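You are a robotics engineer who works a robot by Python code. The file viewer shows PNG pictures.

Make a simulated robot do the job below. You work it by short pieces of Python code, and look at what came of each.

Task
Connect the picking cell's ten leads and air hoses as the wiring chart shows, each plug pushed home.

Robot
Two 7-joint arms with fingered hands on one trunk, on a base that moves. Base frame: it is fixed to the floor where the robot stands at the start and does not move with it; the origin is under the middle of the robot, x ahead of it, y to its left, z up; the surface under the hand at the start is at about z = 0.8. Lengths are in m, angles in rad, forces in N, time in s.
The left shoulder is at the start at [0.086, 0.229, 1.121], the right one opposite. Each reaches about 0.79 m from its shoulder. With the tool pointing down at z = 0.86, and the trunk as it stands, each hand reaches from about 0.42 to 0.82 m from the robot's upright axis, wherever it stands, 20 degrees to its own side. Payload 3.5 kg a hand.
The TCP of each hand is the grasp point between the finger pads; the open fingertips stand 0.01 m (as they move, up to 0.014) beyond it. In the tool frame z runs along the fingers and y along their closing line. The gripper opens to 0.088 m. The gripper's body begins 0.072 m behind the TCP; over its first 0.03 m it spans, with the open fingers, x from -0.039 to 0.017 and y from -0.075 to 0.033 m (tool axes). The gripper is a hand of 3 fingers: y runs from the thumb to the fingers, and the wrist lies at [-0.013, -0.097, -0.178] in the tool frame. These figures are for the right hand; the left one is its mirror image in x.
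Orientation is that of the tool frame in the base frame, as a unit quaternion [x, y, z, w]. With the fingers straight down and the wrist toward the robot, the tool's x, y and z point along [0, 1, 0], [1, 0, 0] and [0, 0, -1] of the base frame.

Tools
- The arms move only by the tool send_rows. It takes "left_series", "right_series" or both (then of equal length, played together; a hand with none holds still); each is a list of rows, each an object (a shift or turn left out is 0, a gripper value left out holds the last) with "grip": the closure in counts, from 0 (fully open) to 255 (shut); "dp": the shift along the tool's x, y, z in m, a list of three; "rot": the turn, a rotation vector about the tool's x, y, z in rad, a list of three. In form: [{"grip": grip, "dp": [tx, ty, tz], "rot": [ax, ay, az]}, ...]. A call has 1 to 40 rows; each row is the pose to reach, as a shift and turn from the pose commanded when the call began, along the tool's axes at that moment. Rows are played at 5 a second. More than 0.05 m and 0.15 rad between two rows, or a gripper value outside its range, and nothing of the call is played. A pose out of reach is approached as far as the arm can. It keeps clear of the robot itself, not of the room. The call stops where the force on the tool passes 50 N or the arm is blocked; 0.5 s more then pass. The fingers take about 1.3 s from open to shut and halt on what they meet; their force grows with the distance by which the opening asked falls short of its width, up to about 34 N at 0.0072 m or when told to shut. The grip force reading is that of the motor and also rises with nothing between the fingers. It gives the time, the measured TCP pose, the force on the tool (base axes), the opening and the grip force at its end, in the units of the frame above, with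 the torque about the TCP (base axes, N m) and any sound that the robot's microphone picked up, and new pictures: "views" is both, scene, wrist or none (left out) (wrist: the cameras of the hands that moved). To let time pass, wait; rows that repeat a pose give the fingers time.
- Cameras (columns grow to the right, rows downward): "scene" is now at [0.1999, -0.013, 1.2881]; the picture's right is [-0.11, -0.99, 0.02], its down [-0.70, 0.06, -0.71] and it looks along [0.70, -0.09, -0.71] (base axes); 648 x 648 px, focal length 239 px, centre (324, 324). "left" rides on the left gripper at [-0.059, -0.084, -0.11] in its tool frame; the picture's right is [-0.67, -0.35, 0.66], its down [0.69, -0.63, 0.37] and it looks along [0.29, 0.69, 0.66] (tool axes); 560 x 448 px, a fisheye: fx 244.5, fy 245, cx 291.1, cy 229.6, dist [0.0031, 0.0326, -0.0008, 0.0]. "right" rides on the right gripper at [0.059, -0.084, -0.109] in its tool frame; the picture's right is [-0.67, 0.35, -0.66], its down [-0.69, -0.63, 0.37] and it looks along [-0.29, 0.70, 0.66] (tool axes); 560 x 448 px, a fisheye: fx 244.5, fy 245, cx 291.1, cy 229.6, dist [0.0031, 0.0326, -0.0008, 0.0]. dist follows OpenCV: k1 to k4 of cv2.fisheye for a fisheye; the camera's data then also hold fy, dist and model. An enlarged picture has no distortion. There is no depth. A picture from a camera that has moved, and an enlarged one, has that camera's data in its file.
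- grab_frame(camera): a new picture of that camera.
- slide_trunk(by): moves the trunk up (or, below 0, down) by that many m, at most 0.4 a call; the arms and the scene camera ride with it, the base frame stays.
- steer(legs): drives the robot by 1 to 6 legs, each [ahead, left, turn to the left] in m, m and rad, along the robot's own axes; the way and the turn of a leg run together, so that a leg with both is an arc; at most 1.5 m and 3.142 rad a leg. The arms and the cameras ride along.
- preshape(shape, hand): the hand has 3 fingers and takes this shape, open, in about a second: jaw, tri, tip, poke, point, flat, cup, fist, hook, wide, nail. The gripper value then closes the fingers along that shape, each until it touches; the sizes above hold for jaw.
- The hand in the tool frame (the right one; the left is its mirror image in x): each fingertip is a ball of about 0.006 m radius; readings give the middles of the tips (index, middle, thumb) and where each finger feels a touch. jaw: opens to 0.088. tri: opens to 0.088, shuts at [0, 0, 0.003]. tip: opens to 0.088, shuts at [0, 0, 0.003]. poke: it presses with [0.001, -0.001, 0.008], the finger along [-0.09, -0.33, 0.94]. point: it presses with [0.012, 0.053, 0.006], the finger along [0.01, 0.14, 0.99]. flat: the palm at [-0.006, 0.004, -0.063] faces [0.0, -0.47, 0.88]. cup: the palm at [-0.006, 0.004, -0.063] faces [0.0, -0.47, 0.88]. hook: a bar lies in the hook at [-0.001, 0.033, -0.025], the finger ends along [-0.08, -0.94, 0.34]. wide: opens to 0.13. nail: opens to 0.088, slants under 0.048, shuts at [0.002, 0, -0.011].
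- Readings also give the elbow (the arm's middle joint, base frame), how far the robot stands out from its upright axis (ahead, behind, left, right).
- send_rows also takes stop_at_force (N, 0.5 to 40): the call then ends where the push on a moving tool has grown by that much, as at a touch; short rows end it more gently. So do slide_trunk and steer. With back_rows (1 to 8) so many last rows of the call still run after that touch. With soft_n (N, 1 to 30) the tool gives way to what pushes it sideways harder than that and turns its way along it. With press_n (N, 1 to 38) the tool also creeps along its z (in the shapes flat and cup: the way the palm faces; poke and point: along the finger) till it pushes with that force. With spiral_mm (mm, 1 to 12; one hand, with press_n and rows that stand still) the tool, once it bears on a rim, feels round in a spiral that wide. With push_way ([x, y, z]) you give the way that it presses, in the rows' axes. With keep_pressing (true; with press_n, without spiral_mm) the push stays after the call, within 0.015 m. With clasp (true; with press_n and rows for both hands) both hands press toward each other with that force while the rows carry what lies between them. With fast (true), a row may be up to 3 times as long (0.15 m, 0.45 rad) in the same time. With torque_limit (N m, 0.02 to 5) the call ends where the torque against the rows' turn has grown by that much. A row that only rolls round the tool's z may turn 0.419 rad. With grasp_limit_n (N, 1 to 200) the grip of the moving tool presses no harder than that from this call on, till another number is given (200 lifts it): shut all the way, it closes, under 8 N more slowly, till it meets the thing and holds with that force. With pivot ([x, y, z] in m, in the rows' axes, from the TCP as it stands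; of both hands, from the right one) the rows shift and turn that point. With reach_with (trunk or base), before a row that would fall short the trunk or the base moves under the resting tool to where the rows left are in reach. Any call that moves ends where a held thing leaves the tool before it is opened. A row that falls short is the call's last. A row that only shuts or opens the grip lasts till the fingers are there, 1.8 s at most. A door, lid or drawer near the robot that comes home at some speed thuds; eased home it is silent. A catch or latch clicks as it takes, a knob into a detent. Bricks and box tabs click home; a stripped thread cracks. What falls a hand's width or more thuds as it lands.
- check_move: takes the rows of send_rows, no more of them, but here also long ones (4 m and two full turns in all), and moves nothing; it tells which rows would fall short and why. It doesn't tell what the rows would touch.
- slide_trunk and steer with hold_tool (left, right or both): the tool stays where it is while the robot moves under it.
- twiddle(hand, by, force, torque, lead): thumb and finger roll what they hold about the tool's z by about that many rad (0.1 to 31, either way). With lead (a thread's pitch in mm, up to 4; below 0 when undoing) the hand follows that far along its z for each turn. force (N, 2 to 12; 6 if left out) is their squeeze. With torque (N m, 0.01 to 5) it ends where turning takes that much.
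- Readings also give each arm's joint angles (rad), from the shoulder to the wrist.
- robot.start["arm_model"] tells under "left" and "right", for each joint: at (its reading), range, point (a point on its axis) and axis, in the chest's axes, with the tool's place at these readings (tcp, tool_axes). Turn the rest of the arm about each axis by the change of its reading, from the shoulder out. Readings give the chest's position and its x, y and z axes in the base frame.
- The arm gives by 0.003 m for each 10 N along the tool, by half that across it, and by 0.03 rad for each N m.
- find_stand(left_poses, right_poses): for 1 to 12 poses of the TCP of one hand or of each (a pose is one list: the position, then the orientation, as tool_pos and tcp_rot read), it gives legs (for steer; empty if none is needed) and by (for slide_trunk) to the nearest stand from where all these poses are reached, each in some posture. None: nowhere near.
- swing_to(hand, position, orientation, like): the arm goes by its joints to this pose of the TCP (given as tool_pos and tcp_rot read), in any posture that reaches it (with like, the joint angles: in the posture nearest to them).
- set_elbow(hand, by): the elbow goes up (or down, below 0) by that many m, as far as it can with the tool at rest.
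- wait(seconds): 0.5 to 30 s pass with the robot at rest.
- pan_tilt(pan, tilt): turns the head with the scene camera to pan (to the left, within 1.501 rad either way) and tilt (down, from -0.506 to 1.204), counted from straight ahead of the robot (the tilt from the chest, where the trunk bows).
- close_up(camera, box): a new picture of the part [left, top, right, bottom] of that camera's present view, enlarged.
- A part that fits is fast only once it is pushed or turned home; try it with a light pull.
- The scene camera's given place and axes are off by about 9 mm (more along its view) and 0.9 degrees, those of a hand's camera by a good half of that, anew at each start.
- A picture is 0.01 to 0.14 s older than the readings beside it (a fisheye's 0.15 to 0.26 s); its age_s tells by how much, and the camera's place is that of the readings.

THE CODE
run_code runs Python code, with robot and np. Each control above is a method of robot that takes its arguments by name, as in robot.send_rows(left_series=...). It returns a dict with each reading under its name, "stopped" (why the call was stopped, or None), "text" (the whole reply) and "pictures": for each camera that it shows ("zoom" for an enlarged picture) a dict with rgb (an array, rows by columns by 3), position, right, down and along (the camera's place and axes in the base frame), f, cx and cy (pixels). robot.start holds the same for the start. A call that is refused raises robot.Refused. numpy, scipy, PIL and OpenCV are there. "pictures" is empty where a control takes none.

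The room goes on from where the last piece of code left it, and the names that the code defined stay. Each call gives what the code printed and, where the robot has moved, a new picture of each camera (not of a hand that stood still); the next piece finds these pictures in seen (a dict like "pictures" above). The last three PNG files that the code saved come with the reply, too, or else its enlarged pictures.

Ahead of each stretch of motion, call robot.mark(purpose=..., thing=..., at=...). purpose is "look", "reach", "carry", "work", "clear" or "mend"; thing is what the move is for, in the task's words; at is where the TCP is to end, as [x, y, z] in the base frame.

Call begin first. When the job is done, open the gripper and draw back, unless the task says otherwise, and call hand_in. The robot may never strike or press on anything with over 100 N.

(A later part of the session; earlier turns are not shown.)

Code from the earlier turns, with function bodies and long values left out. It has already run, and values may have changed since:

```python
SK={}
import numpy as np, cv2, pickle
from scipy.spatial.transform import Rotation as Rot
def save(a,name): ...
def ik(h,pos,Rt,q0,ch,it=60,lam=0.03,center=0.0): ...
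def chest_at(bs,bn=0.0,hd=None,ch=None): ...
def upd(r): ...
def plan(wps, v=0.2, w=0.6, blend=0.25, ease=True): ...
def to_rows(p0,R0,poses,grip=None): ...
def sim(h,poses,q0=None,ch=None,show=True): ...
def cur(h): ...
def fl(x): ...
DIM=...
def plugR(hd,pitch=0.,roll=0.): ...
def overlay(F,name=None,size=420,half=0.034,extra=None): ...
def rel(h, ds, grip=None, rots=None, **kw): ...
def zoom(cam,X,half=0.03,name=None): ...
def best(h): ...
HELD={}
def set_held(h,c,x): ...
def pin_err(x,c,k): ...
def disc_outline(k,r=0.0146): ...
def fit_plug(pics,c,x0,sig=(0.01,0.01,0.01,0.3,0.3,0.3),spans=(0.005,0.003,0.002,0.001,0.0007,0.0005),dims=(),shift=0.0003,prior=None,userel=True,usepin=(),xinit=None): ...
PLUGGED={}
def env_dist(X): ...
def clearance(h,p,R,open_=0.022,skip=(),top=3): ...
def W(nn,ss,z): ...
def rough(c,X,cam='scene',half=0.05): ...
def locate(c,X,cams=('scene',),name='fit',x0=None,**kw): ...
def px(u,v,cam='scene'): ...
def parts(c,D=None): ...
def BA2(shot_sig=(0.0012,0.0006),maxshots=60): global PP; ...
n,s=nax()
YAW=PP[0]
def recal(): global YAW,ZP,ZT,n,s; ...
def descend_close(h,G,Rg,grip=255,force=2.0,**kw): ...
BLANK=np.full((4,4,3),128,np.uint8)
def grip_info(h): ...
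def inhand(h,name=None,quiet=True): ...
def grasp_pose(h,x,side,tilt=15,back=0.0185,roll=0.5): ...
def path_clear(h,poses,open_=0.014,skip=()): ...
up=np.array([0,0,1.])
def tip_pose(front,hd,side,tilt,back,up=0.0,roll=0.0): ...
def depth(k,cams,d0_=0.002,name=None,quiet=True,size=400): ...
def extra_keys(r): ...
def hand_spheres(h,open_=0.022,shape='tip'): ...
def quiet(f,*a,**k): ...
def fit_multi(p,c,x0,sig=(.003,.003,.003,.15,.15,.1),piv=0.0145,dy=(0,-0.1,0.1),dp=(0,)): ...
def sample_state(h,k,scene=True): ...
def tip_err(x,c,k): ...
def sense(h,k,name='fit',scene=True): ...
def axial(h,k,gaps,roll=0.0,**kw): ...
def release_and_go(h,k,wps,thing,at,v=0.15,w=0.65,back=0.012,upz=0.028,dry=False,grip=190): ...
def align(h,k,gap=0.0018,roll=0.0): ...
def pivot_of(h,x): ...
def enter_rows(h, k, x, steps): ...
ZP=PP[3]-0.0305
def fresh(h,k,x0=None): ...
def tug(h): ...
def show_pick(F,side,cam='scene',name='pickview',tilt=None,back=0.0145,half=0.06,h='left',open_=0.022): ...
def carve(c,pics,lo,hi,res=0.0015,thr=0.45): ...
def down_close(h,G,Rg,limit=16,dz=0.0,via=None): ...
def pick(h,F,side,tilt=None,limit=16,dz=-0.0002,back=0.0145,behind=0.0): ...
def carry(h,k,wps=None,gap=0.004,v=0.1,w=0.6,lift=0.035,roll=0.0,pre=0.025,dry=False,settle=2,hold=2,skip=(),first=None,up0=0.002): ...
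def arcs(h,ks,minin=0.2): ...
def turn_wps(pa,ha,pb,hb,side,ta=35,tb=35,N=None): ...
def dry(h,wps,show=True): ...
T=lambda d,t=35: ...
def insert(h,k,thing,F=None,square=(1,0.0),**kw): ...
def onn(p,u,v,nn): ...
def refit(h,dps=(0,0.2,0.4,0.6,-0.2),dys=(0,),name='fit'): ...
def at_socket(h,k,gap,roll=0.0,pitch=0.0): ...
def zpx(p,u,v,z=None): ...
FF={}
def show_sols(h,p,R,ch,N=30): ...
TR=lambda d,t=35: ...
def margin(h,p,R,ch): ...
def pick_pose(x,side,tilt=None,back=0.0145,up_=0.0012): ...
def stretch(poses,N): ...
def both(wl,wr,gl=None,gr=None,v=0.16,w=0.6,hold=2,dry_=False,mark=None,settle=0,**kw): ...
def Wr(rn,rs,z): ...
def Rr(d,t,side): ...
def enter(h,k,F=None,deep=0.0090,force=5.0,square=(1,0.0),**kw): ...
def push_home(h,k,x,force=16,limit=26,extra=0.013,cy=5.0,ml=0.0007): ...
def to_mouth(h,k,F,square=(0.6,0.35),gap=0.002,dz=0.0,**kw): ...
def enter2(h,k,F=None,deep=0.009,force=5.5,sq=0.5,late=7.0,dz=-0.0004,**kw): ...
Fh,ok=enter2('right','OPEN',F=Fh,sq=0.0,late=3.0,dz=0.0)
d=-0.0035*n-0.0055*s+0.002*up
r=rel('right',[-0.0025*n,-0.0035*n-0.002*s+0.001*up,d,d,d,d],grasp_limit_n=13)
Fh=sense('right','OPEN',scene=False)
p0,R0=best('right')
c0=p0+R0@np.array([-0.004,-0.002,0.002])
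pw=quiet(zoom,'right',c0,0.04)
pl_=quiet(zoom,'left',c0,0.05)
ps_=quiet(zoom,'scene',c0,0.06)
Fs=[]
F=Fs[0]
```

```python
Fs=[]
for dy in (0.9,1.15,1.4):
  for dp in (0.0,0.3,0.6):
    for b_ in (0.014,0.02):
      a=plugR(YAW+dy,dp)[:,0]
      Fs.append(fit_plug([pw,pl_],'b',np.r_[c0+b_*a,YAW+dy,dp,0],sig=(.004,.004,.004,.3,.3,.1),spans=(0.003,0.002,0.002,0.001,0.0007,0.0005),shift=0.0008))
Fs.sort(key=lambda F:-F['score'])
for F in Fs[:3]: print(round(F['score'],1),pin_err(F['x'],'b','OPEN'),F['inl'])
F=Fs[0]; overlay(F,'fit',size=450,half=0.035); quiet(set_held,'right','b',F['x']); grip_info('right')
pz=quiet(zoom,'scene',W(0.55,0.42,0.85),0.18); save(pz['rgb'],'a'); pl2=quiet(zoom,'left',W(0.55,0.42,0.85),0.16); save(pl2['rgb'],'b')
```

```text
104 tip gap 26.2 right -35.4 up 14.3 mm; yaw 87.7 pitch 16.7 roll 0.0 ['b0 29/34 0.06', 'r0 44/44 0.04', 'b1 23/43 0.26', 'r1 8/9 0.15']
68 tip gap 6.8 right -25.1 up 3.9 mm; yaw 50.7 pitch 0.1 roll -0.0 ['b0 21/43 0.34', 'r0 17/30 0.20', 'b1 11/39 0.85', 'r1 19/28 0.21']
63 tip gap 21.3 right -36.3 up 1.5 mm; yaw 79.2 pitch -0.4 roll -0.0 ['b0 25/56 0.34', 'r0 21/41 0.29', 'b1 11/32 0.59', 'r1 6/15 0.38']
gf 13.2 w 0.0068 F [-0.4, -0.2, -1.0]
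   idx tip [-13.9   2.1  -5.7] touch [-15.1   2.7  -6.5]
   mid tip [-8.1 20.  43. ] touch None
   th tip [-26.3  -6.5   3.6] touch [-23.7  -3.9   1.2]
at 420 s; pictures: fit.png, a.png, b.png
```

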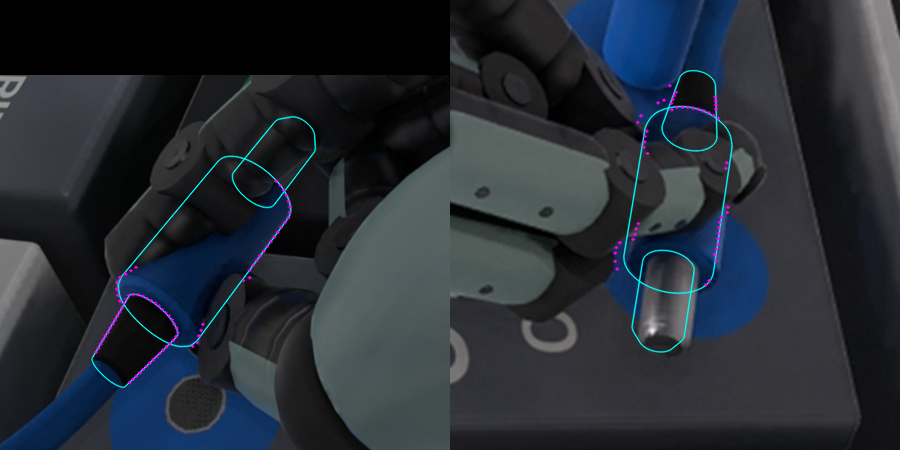

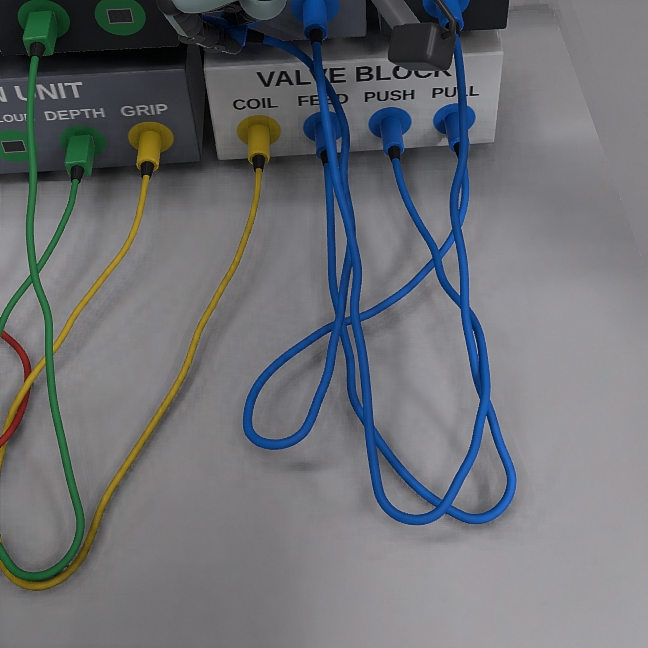

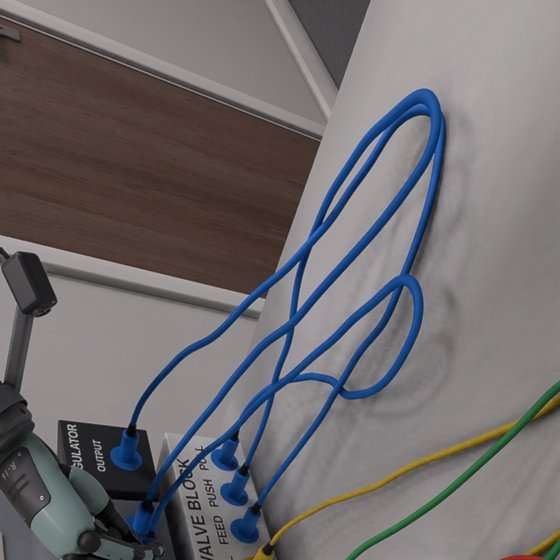

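```python
p0,R0=best('right'); print(p0@n,p0@s,p0[2])
Rz=lambda d:Rot.from_rotvec(up*np.radians(d)).as_matrix()
wr=[(p0-0.03*n-0.008*s+[0,0,0.004],R0),(W(0.58,0.325,0.965),Rz(-25)@R0),(W(0.46,0.255,0.95),Rz(-20)@R0),(W(0.385,0.205,0.88),Rz(-2)@R0),(W(0.375,0.20,0.822),Rz(3)@R0)]
wl=[(W(0.50,0.02,1.0),T(40,35)),(W(0.47,-0.03,0.98),T(55,35))]
both(wl,wr,v=0.09,w=0.4,dry_=True); save(BLANK,'b')
```

```text
0.667850855851192 0.36355069705168425 0.9409076639907247
left 27 [(183, 'idx', 'units'), (184, 'dip', 'units'), (184, 'pip', 'units')]
0 [ 1.72  1.8  -1.47  2.35  1.4  -0.77  0.14] elb [0.18 0.09 1.19] 0.0 0.0
4 [ 1.67  1.84 -1.41  2.33  1.44 -0.77  0.1 ] elb [0.17 0.09 1.19] 0.0 0.0
8 [ 1.61  1.89 -1.37  2.29  1.49 -0.75  0.04] elb [0.15 0.1  1.19] 0.0 0.0
12 [ 1.56  1.94 -1.34  2.24  1.53 -0.74 -0.02] elb [0.14 0.1  1.19] 0.0 0.0
16 [ 1.52  1.98 -1.32  2.21  1.54 -0.73 -0.02] elb [0.13 0.1  1.19] 0.0 0.0
20 [ 1.46  2.04 -1.31  2.24  1.43 -0.73  0.13] elb [0.11 0.1  1.2 ] 0.0 0.0
24 [ 1.41  2.08 -1.31  2.26  1.32 -0.74  0.29] elb [0.1 0.1 1.2] 0.0 0.0
26 [ 1.39  2.09 -1.3   2.26  1.31 -0.74  0.31] elb [0.1 0.1 1.2] 0.0 0.0
right 27 [(14, 'th2', 'plug_CLOSE'), (21, 'th', 'plug_CLOSE'), (22, 'th3', 'plug_CLOSE')]
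0 [ 1.73  0.59 -1.32  1.17  1.88 -0.85 -0.57] elb [ 0.28 -0.73  1.11] 0.0 0.0
4 [ 1.81  0.64 -1.41  1.47  1.51 -0.88  0.1 ] elb [ 0.28 -0.73  1.14] 0.0 0.0
8 [ 1.89  0.57 -1.43  1.62  1.33 -1.17  0.74] elb [ 0.28 -0.71  1.16] 0.0 0.0
12 [ 1.9   0.49 -1.41  1.75  1.29 -1.31  0.93] elb [ 0.29 -0.68  1.15] 0.0 0.0
16 [ 1.89  0.38 -1.4   1.83  1.26 -1.39  1.05] elb [ 0.29 -0.65  1.14] 0.0 0.0
20 [ 1.8   0.28 -1.43  1.86  1.11 -1.32  0.96] elb [ 0.3  -0.63  1.1 ] 0.0 0.0
24 [ 1.66  0.2  -1.49  1.82  0.94 -1.21  0.85] elb [ 0.29 -0.62  1.05] 0.0 0.0
26 [ 1.61  0.19 -1.51  1.8   0.89 -1.18  0.81] elb [ 0.29 -0.62  1.04] 0.0 0.0
every row is in reach
left fingertips at the last pose, as now bent (base frame): [[0.483, -0.055, 0.976], [0.454, -0.054, 1.016], [0.456, -0.031, 0.976]]
right fingertips at the last pose, as now bent (base frame): [[0.335, -0.257, 0.82], [0.321, -0.258, 0.869], [0.348, -0.259, 0.829]]
at 420 s; pictures: scene
```

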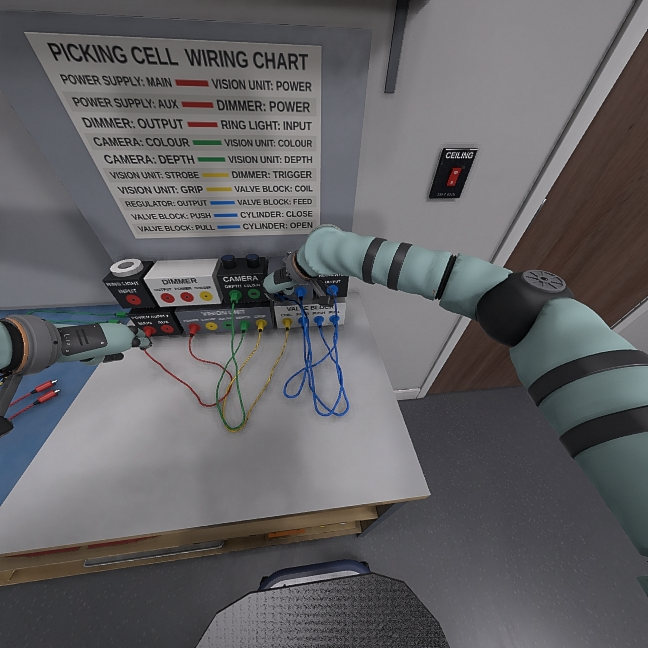

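```python
wr=[(p0-0.028*n-0.006*s+[0,0,0.004],Rz(-8)@R0),(W(0.612,0.335,0.958),Rz(-46)@R0),(W(0.555,0.27,0.967),Rz(-46)@R0),(W(0.46,0.205,0.945),Rz(-25)@R0),(W(0.385,0.185,0.88),Rz(-3)@R0),(W(0.372,0.185,0.822),Rz(3)@R0)]
r=both(wl,wr,v=0.1,w=0.5,mark=dict(purpose='mend',thing='lay the askew blue hose end down for a new grip',at=fl(wr[-1][0])))
if r: print(r['right_gripper_force'],r['right_width'],r['right_fingertips'],r['right_ft_force'])
pz=quiet(zoom,'left',W(0.45,0.33,0.82),0.2); save(pz['rgb'],'a')
```

```text
left 29 [(183, 'idx', 'units'), (184, 'dip', 'units'), (184, 'pip', 'units')]
right 29 [(15, 'th2', 'plug_CLOSE'), (21, 'th', 'plug_CLOSE'), (23, 'th3', 'plug_CLOSE')]
None {}
12.8 0.0049 [[0.0042, -0.001, 0.0], [-0.007, -0.0022, -0.049], [-0.011, 0.0008, -0.0029]] [0.4, 0.1, -0.2]
at 426 s; pictures: scene, right, left, a.png
```

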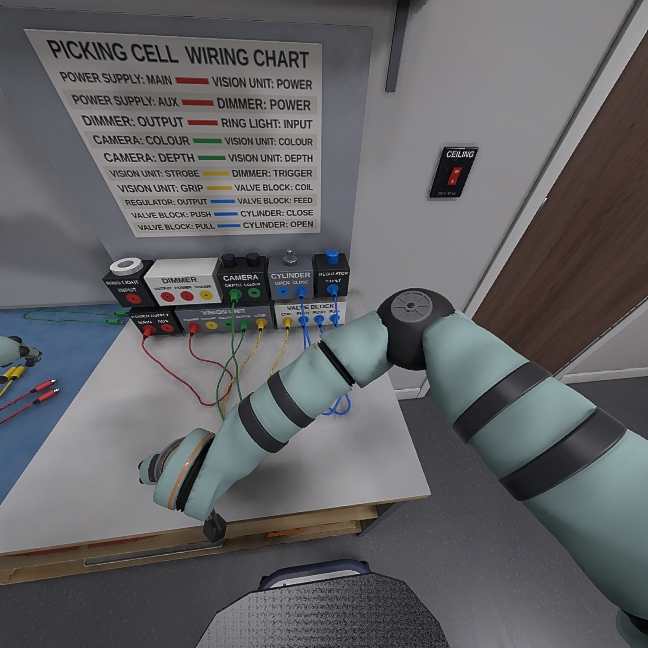

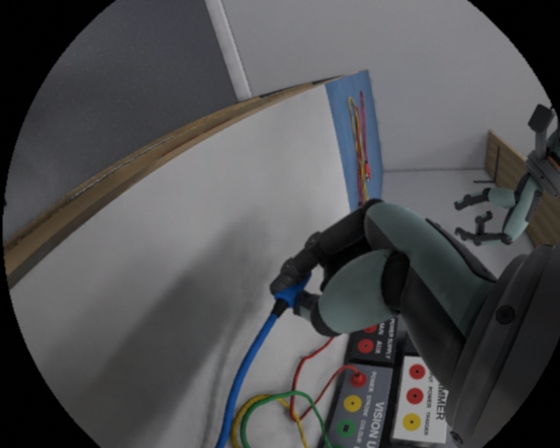

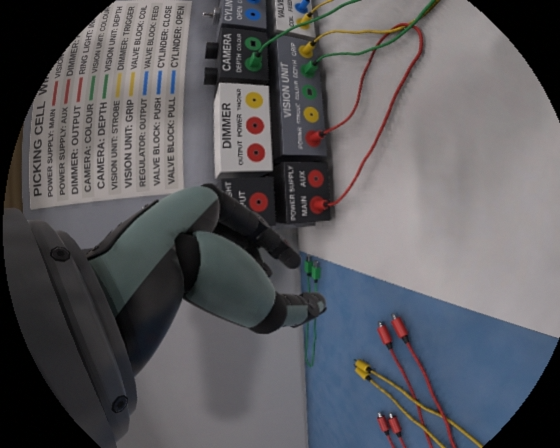

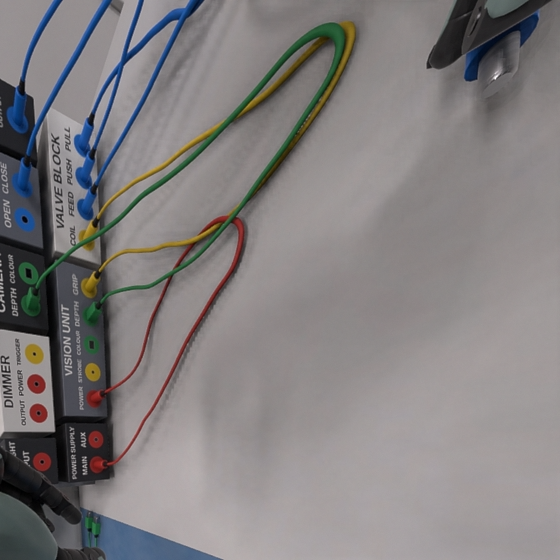

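```python
robot.mark(purpose='mend',thing='lay the askew blue hose end down for a new grip',at=fl(cur('right')[0]-[0,0,0.008]))
r=rel('right',[[0,0,-0.004],[0,0,-0.008],[0,0,-0.008],[0,0,-0.008]],grip=[255,255,255,160]); print(r['stopped'],r['right_ft_force'],r['right_fingertips']); HELD.pop('right',None)
p0,R0=cur('right'); park=W(0.49,0.68,0.98)
wps=[(p0+[0,0,0.04],R0),(W(0.42,0.33,0.95),TR(0,32)),(park,TR(-25,35))]
poses=plan([(p0,R0)]+wps,0.2,0.6); rows=to_rows(p0,R0,poses+[poses[-1]]); 
for i,row in enumerate(rows): row['grip']=160 if i<4 else 192
c=robot.check_move(right_series=rows); print(len(rows),c['text'][:80])
if 'every row is in reach' in c['text']:
    robot.mark(purpose='clear',thing='blue hose end laid down',at=fl(park)); r=upd(robot.send_rows(right_series=rows)); print(r['stopped'],extra_keys(r))
pz=quiet(zoom,'scene',W(0.48,0.35,0.81),0.24); save(pz['rgb'],'a')
```

```text
None [-1.4, 0.3, 0.2] [[0.001, 0.0184, 0.0027], [-0.0077, -0.0031, -0.0412], [0.0022, -0.0165, 0.0024]]
18 every row is in reach
right fingertips at the last pose, as now bent (base frame
None {}
at 433 s; pictures: scene, right, a.png
```

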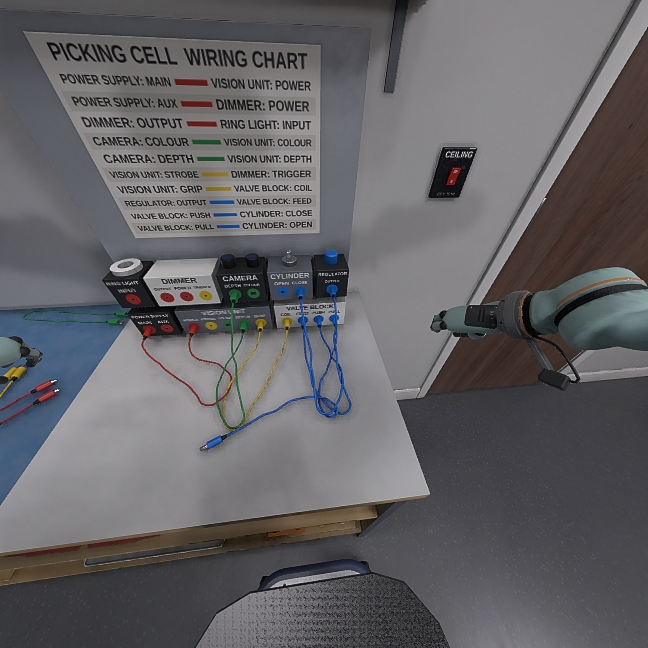

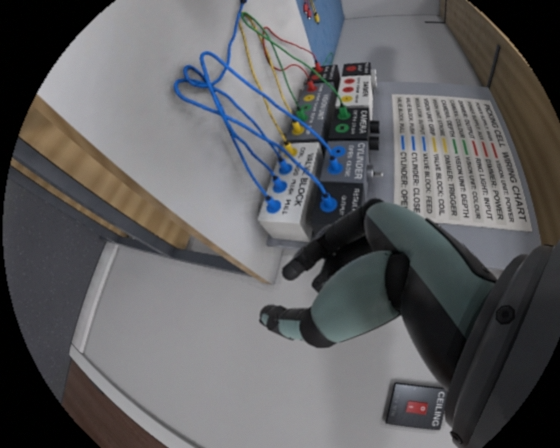

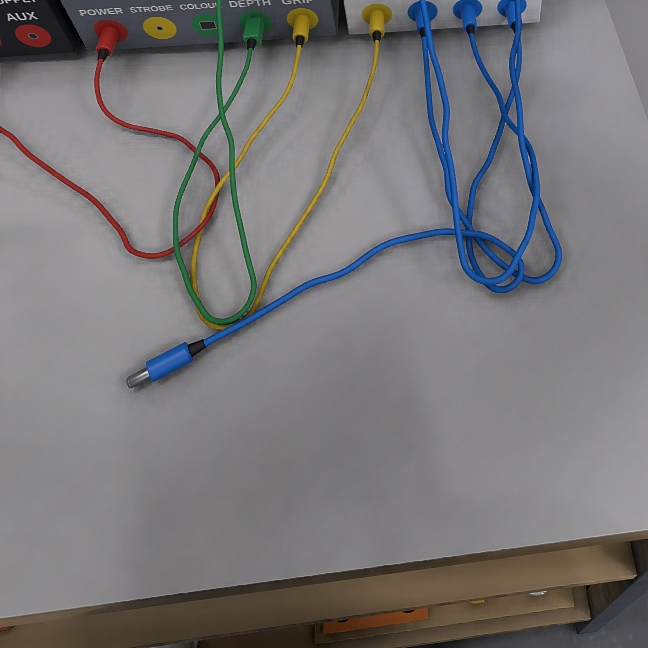

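```python
F3=locate('b',zpx(pz,168,362),('scene',),name=None,dims=('R',)); x3=F3['x'].copy(); x3[2]=ZP
show_pick(F3,-1,name='a')
pl,Rl=best('left')
for dh in (0,-8,-15):
    x_=x3.copy(); c_=x3[:3]-0.0145*plugR(x3[3])[:,0]; x_[3]+=np.radians(dh); x_[:3]=c_+0.0145*plugR(x_[3])[:,0]
    G3_,R3_=pick_pose(x_,-1,38); wl=[(W(0.43,0.12,0.92),T(88,37)),(G3_+[0,0,0.05],R3_),(G3_,R3_)]
    poses=plan([(pl,Rl)]+wl,0.16,0.6); print(dh); dry('left',poses)
    if dh==0: sim('left',poses)
```

```text
front [ 0.3572 -0.2776  0.8069] hd,pitch,roll [105.6  -0.8   0. ] sd [0.38 0.35 0.59] [0.4 0.7 0. ] inl ['b0 77/79 0.01', 'r0 45/45 0.05'] sh [[-0.0, 0.1]]
  n 0.397 s 0.218 hd rel 114.7
fix l156 [ 0.1 -2.4  0.7 -1.9 -1.2 -0.3] ['RING', 'D_OUT', 'D_POW', 'D_TRIG', 'C_DEP', 'MAIN', 'AUX'] rms 0.43
0
every row is in reach
0 [ 1.63  2.07 -1.52  2.29  1.26 -0.82  0.38] elb [0.1  0.11 1.19] 0.0 0.0
4 [ 0.65  1.01 -0.25  2.48  1.59 -2.72  1.53] elb [0.23 0.03 0.95] 0.002 0.003
8 [ 1.95  0.85 -1.86  2.27  2.07 -2.38  2.78] elb [ 0.36 -0.13  1.18] 0.0 0.0
12 [ 2.04  0.49 -2.13  2.04  2.04 -1.96  2.79] elb [ 0.36 -0.24  1.18] 0.0 0.0
-8
every row is in reach
-15
every row is in reach
at 433 s; pictures: scene, a.png
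```

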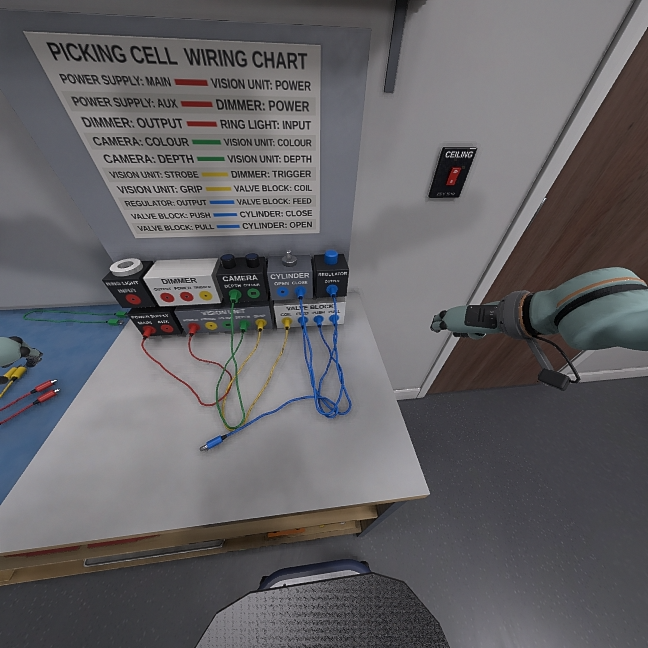

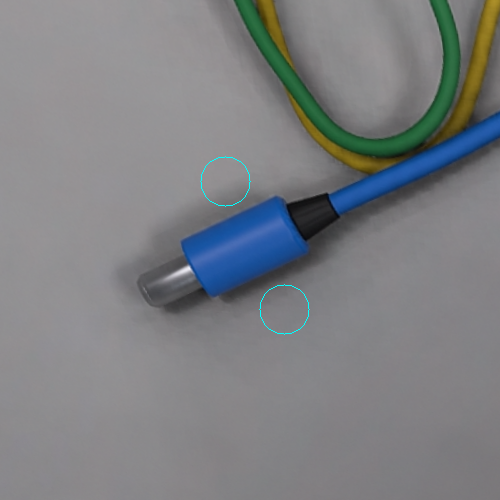

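```python
G3_,R3_=pick_pose(x3,-1,38)
wl=[(W(0.48,0.15,0.92),T(80,37)),(G3_+[0,0,0.05],R3_),(G3_+[0,0,0.018],R3_)]
poses=plan([(pl,Rl)]+wl,0.15,0.55); sim('left',poses); print(path_clear('left',poses,0.022))
rows=to_rows(pl,Rl,poses+[poses[-1]]*2,194); c=robot.check_move(left_series=rows); print(len(rows),c['text'][:80])
if 'every row is in reach' in c['text']:
    robot.mark(purpose='mend',thing='grip the end of the PULL hose anew',at=fl(G3_)); r=upd(robot.send_rows(left_series=rows)); print(r['stopped'],extra_keys(r))
    F3=locate('b',None,('left',),x0=x3,name='fit')
```

```text
0 [ 1.63  2.07 -1.52  2.28  1.27 -0.81  0.36] elb [0.1  0.11 1.19] 0.0 0.0
4 [ 1.6   1.61 -1.45  2.43  1.21 -1.6   1.31] elb [0.23 0.07 1.17] 0.0 0.0
8 [ 1.81  1.06 -1.68  2.31  1.72 -2.29  2.28] elb [ 0.34 -0.06  1.16] 0.0 0.0
12 [ 2.11  0.58 -2.07  2.11  2.11 -2.05  2.76] elb [ 0.35 -0.21  1.2 ] 0.0 0.0
14 [ 2.11  0.5  -2.14  2.06  2.07 -1.93  2.75] elb [ 0.35 -0.24  1.2 ] 0.0 0.0
[(37, 'pip', 'table'), (46, 'th3', 'table'), (57, 'mcp', 'table'), (60, 'cam', 'table')]
17 every row is in reach
left fingertips at the last pose, as now bent (base frame)
None {}
fix l157 [-0.7 -1.9 -0.8 -0.5  0.5 -0.4] ['V_DEP', 'V_COL', 'C_COL', 'C_DEP', 'D_TRIG', 'V_STR'] rms 0.17
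front [ 0.357  -0.2771  0.8071] hd,pitch,roll [106.2   0.1   0. ] sd [0.27 0.32 0.28] [0.2 0.2 0. ] inl ['b0 73/77 0.02', 'r0 40/41 0.03'] sh [[0.1, -0.0]]
  n 0.396 s 0.217 hd rel 115.3
at 438 s; pictures: scene, left, fit.png
```

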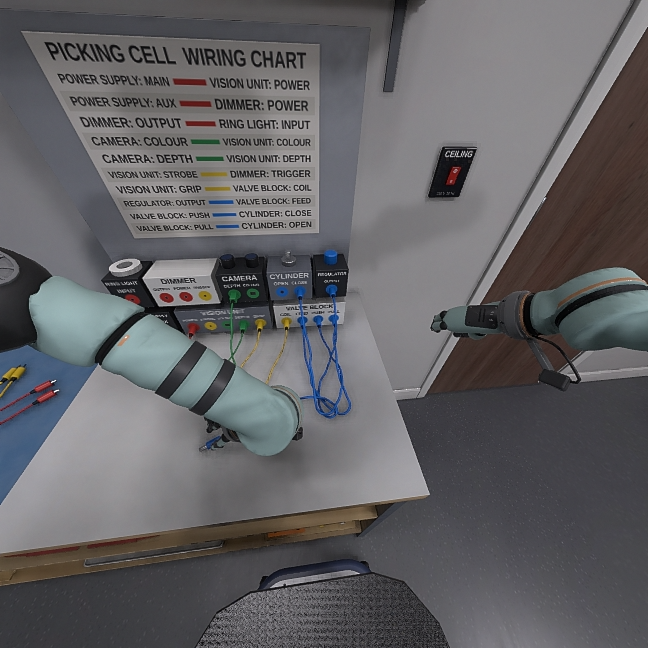

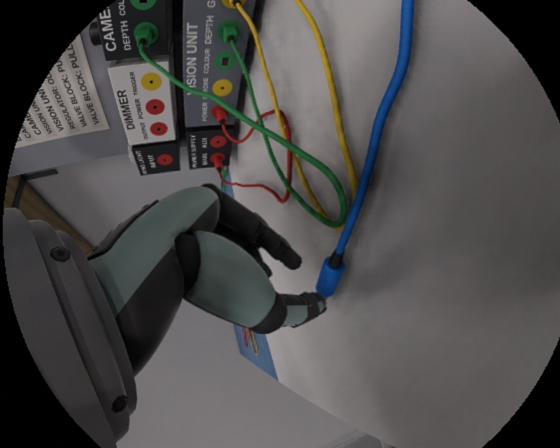

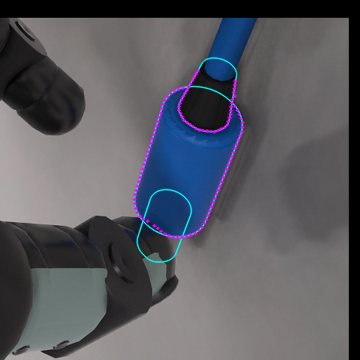

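```python
ok=pick('left',F3,-1,tilt=38,limit=22,dz=-0.0016); print(ok)
p0,R0=best('left'); pe,Re=at_socket('left','OPEN',0.008,roll=-0.25,pitch=np.radians(-2)); print(np.array([n,s,up])@Re)
def TL(d,t,ro=0.0): return Rot.from_rotvec(plugR(YAW+np.radians(d))[:,0]*ro).as_matrix()@T(d,t)
print(np.array([n,s,up])@TL(0,36,-0.25))
wp=[(p0+[0,0,0.008],R0),(p0+[0,0,0.04]-0.004*n,R0),(W(0.445,0.25,0.91),TL(82,46,-0.08)),(W(0.545,0.305,0.948),TL(38,48,-0.18)),(pe-0.032*n+[0,0,0.003]-0.008*s,TL(5,40,-0.25)),(pe,Re)]
poses=[wp[0]]+plan([(p0,R0)]+wp,0.12,0.6); print(len(poses),path_clear('left',poses[5:],0.014)); print(clearance('left',*at_socket('left','OPEN',-0.014,roll=-0.25,pitch=np.radians(-12)),0.012,top=4))
dry('left',poses)
```

```text
moved [ 5.1 -0.8 -1.1] [-3.4  0.2  0. ] ['b0 45/46 0.03', 'r0 39/40 0.08'] tcp err [ 1.6 -1.3 -0.8]
gf 11.8 w 0.0003 F [2.6, 2.1, 9.3]
   idx tip [-11.  -10.5  -0.4] touch [-10.3 -12.3  -4. ]
   mid tip [-35.4   5.7  39.8] touch None
   th tip [-13.6  11.    1.7] touch [-13.1   8.6   0.5]
False
[[ 0.8078  0.0701  0.5852]
 [-0.203   0.9652  0.1646]
 [ 0.5533  0.2518 -0.794 ]]
[[ 0.809   0.      0.5878]
 [-0.1454  0.9689  0.2002]
 [ 0.5695  0.2474 -0.7839]]
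23 [(19, 'dip', 'plug_CLOSE'), (21, 'idx', 'plug_CLOSE'), (23, 'pip', 'plug_CLOSE'), (30, 'idx', 'units')]
[('idx', 'units', 6), ('pip', 'units', 7), ('th', 'units', 8), ('dip', 'units', 10)]
every row is in reach
at 440 s; pictures: scene, left, fit.png
```

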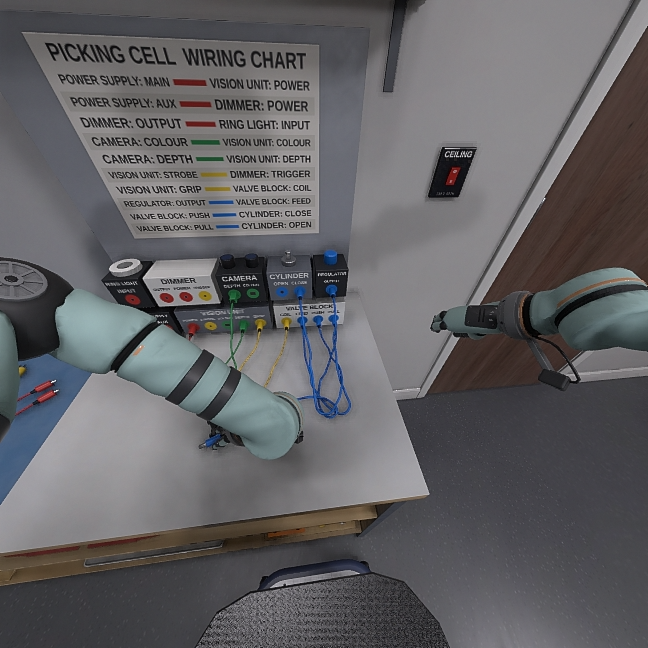

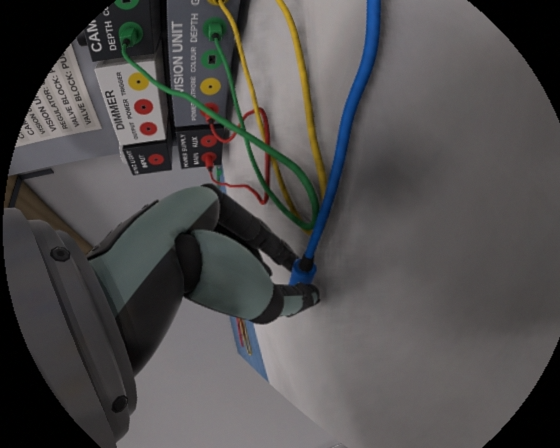

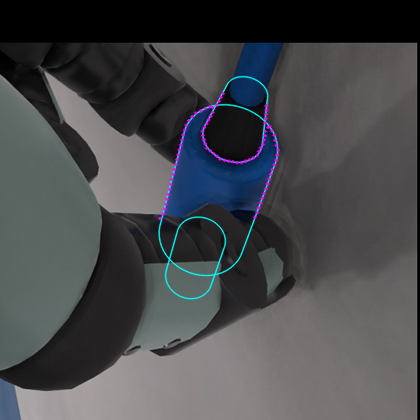

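```python
robot.mark(purpose='carry',thing='end of the PULL hose to CYLINDER: OPEN',at=fl(pe))
r=rel('left',[[0,0,0.003],[0,0,0.008],[0,0,0.018],[0,0,0.028],[0,0,0.032],[0,0,0.032]]); print(r['stopped'])
Fh=refit('left',dps=(0,0.15)); grip_info('left')
```

```text
None
yaw 111.9 pitch -0.1 roll 0.3 lean in hand 38.0 ['b0 41/41 0.03', 'r0 37/40 0.07']
gf 9.9 w 0.0039 F [0.0, -0.6, -0.5]
   idx tip [-12.5  -8.9  -0.5] touch [-11.9  -6.    1.3]
   mid tip [-38.9   2.7  47. ] touch None
   th tip [-13.6  10.2   1. ] touch [-13.7   7.3   1.5]
at 442 s; pictures: scene, left, fit.png
```

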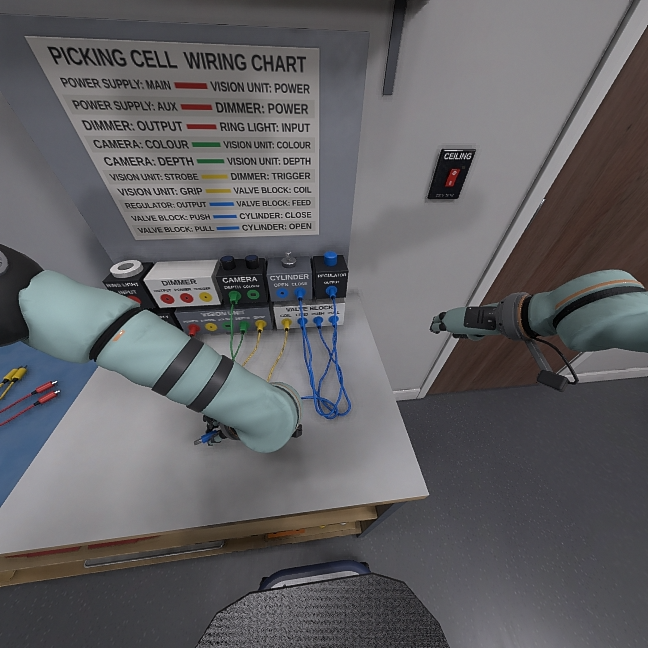

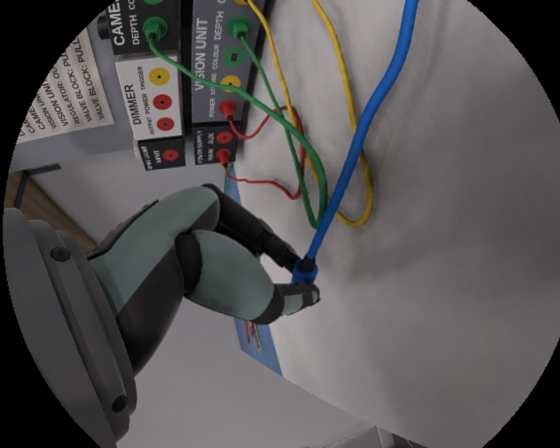

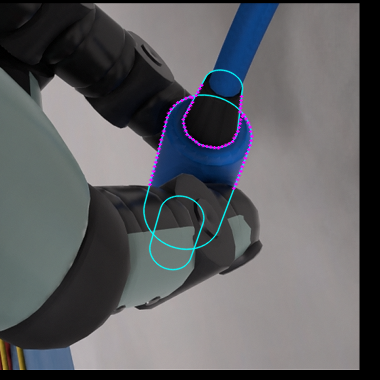

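```python
p0,R0=best('left'); pe,Re=at_socket('left','OPEN',0.008,roll=-0.25,pitch=np.radians(-2))
wp=[(W(0.395,0.235,0.885),TL(108,42,-0.03)),(W(0.455,0.255,0.925),TL(78,47,-0.09)),(W(0.55,0.308,0.95),TL(36,48,-0.18)),(pe-0.032*n+[0,0,0.003]-0.008*s,TL(5,40,-0.25)),(pe,Re)]
poses=plan([(p0,R0)]+wp,0.12,0.6); print(len(poses),path_clear('left',poses,0.014))
rows=to_rows(p0,R0,poses+[poses[-1]]*2); c=robot.check_move(left_series=rows); print(c['text'][:60])
if 'every row is in reach' in c['text']:
    r=upd(robot.send_rows(left_series=rows)); print(r['stopped'],extra_keys(r),r['clock'])
    refit('left',dps=(0,0.2,0.4),name=None); Fh=sense('left','OPEN',scene=False); grip_info('left')
```

```text
21 [(17, 'dip', 'plug_CLOSE'), (20, 'idx', 'plug_CLOSE'), (22, 'pip', 'plug_CLOSE'), (28, 'idx', 'units')]
every row is in reach
left fingertips at the last pose, as n
None {} 446.4
yaw 8.6 pitch -3.2 roll -14.3 lean in hand 37.0 ['b0 38/38 0.03', 'r0 40/41 0.06']
W tip gap 8.3 right -4.4 up -0.8 mm; yaw 8.6 pitch -3.3 roll -14.3 ['b0 38/38 0.02', 'r0 40/41 0.05']
F [0.22, -0.19, 0.02] gf 9.5 tips [[-0.4, 9.1, 4.4], [1.8, -10.2, 3.3]] {}
gf 9.5 w 0.0025 F [0.2, -0.1, -0.6]
   idx tip [-12.9  -9.1   0.9] touch [-12.9  -6.2   1. ]
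   mid tip [-39.    3.5  48.9] touch None
   th tip [-10.1  10.    3. ] touch [-11.2   7.    2.8]
at 447 s; pictures: scene, left, fit.png
```

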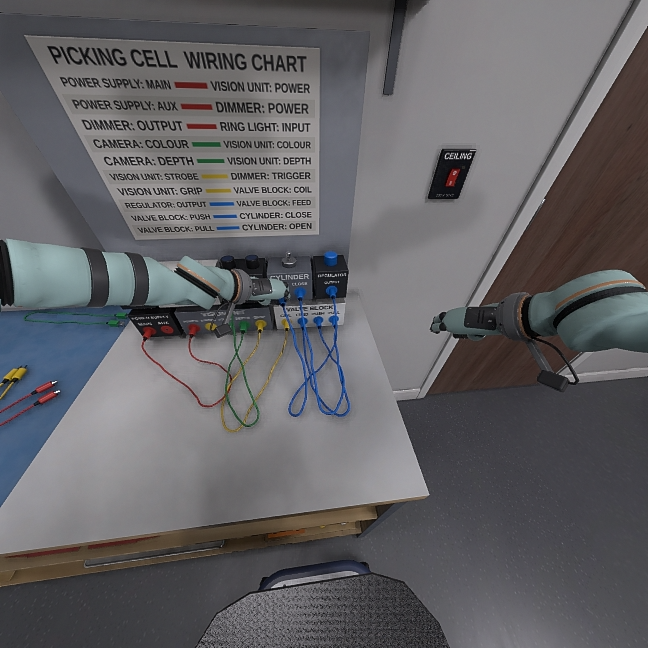

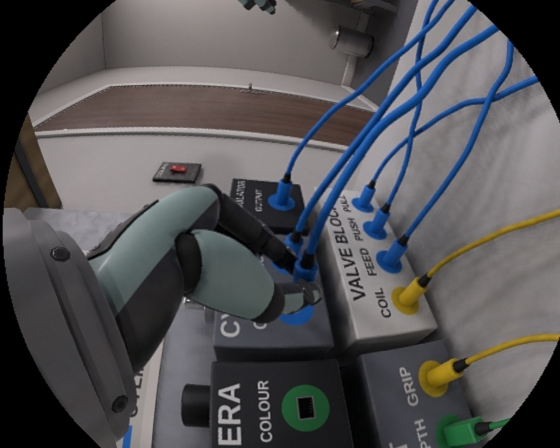

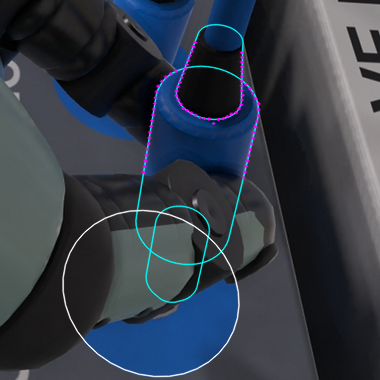

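```python
robot.mark(purpose='work',thing='push the blue hose end into CYLINDER: OPEN',at=fl(SK['OPEN']-0.016*n))
r=to_mouth('left','OPEN',Fh,square=(0.85,0.5),gap=0.0028,stop_at_force=4); print(r['stopped'],r['left_fingertips'])
Fh=fresh('left','OPEN'); grip_info('left'); ok=False
if np.hypot(*tip_err(Fh['x'],'b','OPEN')[1:])<0.003 and abs(np.degrees(Fh['x'][3]-YAW))<6:
    Fh,ok=enter2('left','OPEN',F=Fh,sq=0.3,late=0.0,dz=0.0,force=6); print(ok)
```

```text
None [[-0.0001, 0.0098, 0.0037], [0.0071, -0.001, -0.0502], [-0.0007, -0.0099, 0.0023]]
   tip gap 2.5 right 0.9 up -1.2 mm; yaw 1.6 pitch -1.3 roll -14.6 ['b0 38/38 0.03', 'r0 38/38 0.05']
gf 9.9 w 0.0025 F [0.8, -0.3, -1.1]
   idx tip [-13.5  -9.4   1.5] touch [-14.5  -6.2   1. ]
   mid tip [-38.6   3.8  49.1] touch None
   th tip [-13.   10.4   2.2] touch [-13.1   6.3   1.2]
enter: no stop 11 F [-2.92, 0.79, -0.35] gf 22.1 {}
   tip gap -7.0 right -0.8 up 0.3 mm; yaw 3.0 pitch 0.2 roll -0.0 ['b0 40/40 0.02', 'r0 42/42 0.04']
gf 22.1 w 0.0024 F [-2.7, 1.3, -0.2]
   idx tip [-12.6 -10.1   1.8] touch [-12.8  -6.7   1.6]
   mid tip [-35.4  17.2  46.8] touch None
   th tip [-12.2   9.7  -0.4] touch [-12.2   6.3   0.5]
True
at 451 s; pictures: scene, left, fit.png
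```

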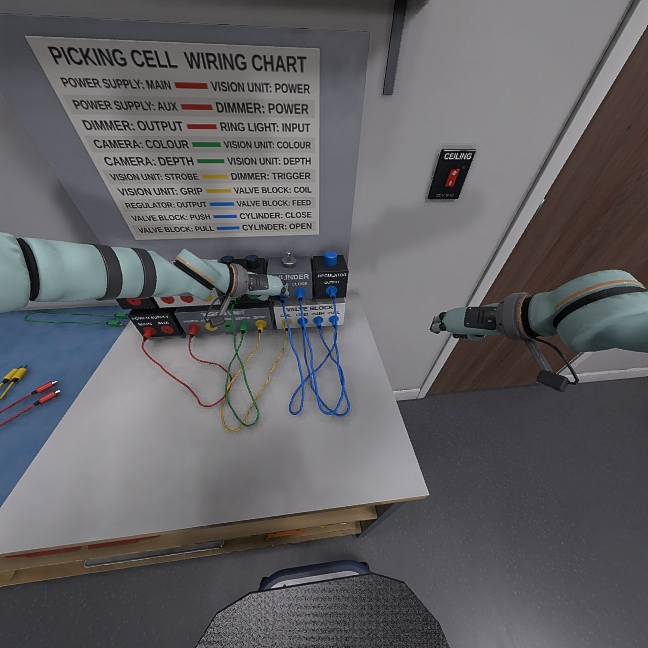

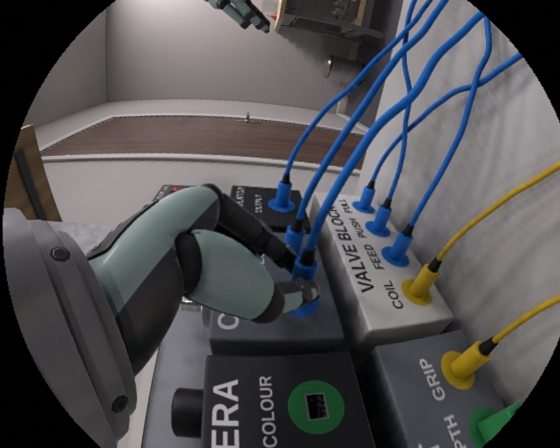

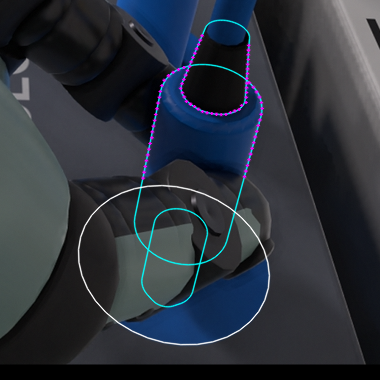

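```python
r=push_home('left','OPEN',Fh['x'],limit=25,cy=4.0)
g,Fd=depth('OPEN',['left'],name='fit'); quiet(set_held,'left','b',Fd['x']); grip_info('left')
if 'heard' in r and g<0.0013:
    PLUGGED['OPEN']='B3b'; tug('left'); depth('OPEN',['left'],name='fit')
```

```text
stopped in row 10 (left hand): the force F [-6.1, 2.2, 0.3] gf 25.7 {'heard': 'snap'}
OPEN shoulder gap 0.5 mm +-0.29 ['b0 39/39 0.03', 'r0 43/43 0.06']
gf 25.7 w 0.0024 F [-6.1, 2.2, 0.3]
   idx tip [-9.1 -7.3  4.1] touch [-9.8 -6.2  3.9]
   mid tip [-30.3  19.8  48.1] touch None
   th tip [-11.4   8.9  -1.1] touch [-11.3   7.7  -0. ]
tug 2.0 N {}
OPEN shoulder gap -0.0 mm +-0.29 ['b0 37/38 0.02', 'r0 43/43 0.06']
at 455 s; pictures: scene, left, fit.png
```

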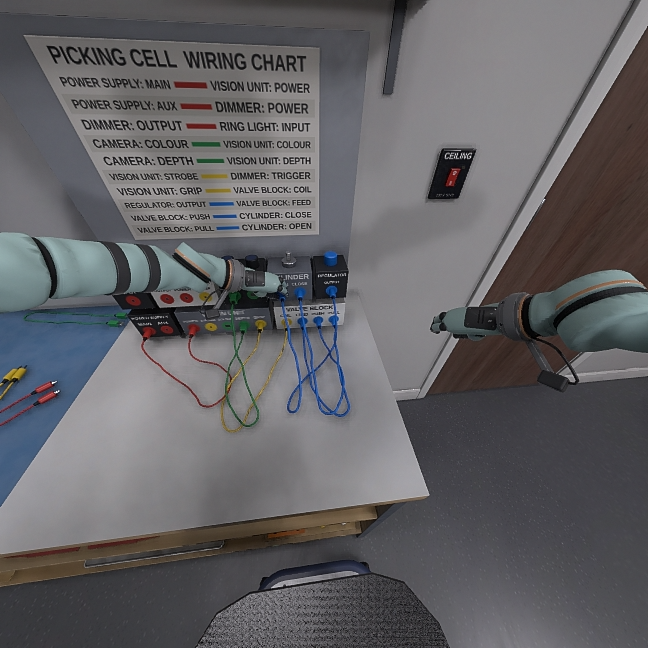

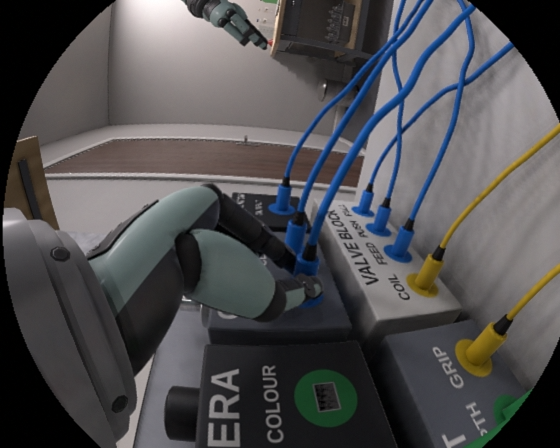

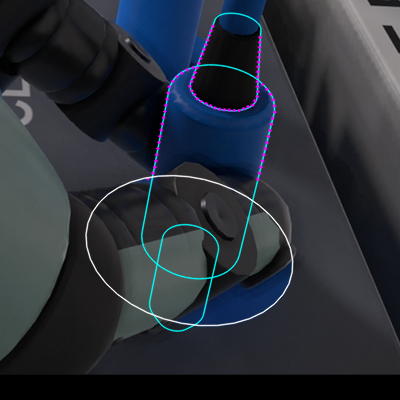

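```python
pl,Rl=best('left'); zt=-Rl[:,2]
wl=[(pl+0.026*np.array([zt[0],zt[1],zt[2]])-0.004*n+[0,0,0.006],Rl),(W(0.59,0.29,1.0),T(5,33)),(W(0.49,0.13,0.99),T(25,35))]
poses=plan([(pl,Rl)]+wl,0.17,0.6); print(path_clear('left',poses[1:],0.022,skip=('plug_OPEN',)))
rows=to_rows(pl,Rl,poses+[poses[-1]],192); c=robot.check_move(left_series=rows); print(c['text'][:60])
if 'every row is in reach' in c['text']:
    robot.mark(purpose='clear',thing='blue hose end in CYLINDER: OPEN',at=fl(wl[-1][0]))
    upd(robot.send_rows(left_series=[{'grip':192}])); HELD.pop('left',None)
    r=upd(robot.send_rows(left_series=rows)); print(r['stopped'],extra_keys(r))
for k in ('FEED','REG','CLOSE','OPEN'): depth(k,['scene'])
xg=FF['G2near']['x'].copy(); xg[2]=ZP; Gg,Rgg=pick_pose(xg,1,35); print(DIM['g']); print(clearance('right',Gg,Rgg,0.026,top=5))
np.set_printoptions(precision=2)
for bs,bn,hd in [(-0.3,0.015,15),(-0.35,0.015,15),(-0.35,0.02,12),(-0.4,0.02,10)]:
    ch=chest_at(bs,bn,YAW+np.radians(hd)); q,ep,er,P=ik('right',Gg,Rgg,np.array([1.4,0.34,-1.1,1.03,0.76,-1.4,0.85]),ch); print(bs,bn,hd,q,round(ep,4),round(er,3),'elbow z',P[3][2].round(2),round(float(margin('right',Gg,Rgg,ch)),3))
np.set_printoptions(precision=4); save(BLANK,'b')
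```

```text
[(21, 'th', 'units'), (25, 'th2', 'units'), (26, 'idx', 'units'), (30, 'th3', 'units')]
every row is in reach
left fingertips at the last pose, as n
None {}
FEED shoulder gap 0.8 mm +-0.39 ['b0 44/66 0.18', 'r0 21/29 0.12']
REG shoulder gap 0.7 mm +-0.43 ['b0 43/71 0.15', 'r0 32/32 0.06']
CLOSE shoulder gap 1.1 mm +-0.43 ['b0 46/69 0.17', 'r0 32/33 0.06']
OPEN shoulder gap 1.4 mm +-0.43 ['b0 51/75 0.15', 'r0 33/33 0.09']
{'R': 0.007, 'H': 0.007, 'L': 0.0261, 'rp': 0.00585, 'hp': 0.004, 'Lp': 0.014, 'e': 0.0016, 'r1': 0.00437, 'r2': 0.00292, 'Lr': 0.0099, 'ef': 0.0003, 'tp': 0.002}
[('pip', 'table', 20), ('th3', 'table', 29), ('pip', 'wall', 29), ('mcp', 'table', 41), ('mcp', 'wall', 44)]
-0.3 0.015 15 [ 1.28  0.65 -0.91  0.9   0.85 -1.73  1.23] 0.0001 0.0 elbow z 1.0 0.573
-0.35 0.015 15 [ 1.22  0.77 -0.9   0.99  0.87 -1.68  1.19] 0.0001 0.0 elbow z 1.0 0.562
-0.35 0.02 12 [ 1.26  0.69 -0.92  0.93  0.85 -1.66  1.16] 0.0001 0.0 elbow z 1.0 0.569
-0.4 0.02 10 [ 1.26  0.74 -0.93  0.92  0.84 -1.56  1.08] 0.0001 0.0 elbow z 1.0 0.57
at 461 s; pictures: scene, left
```

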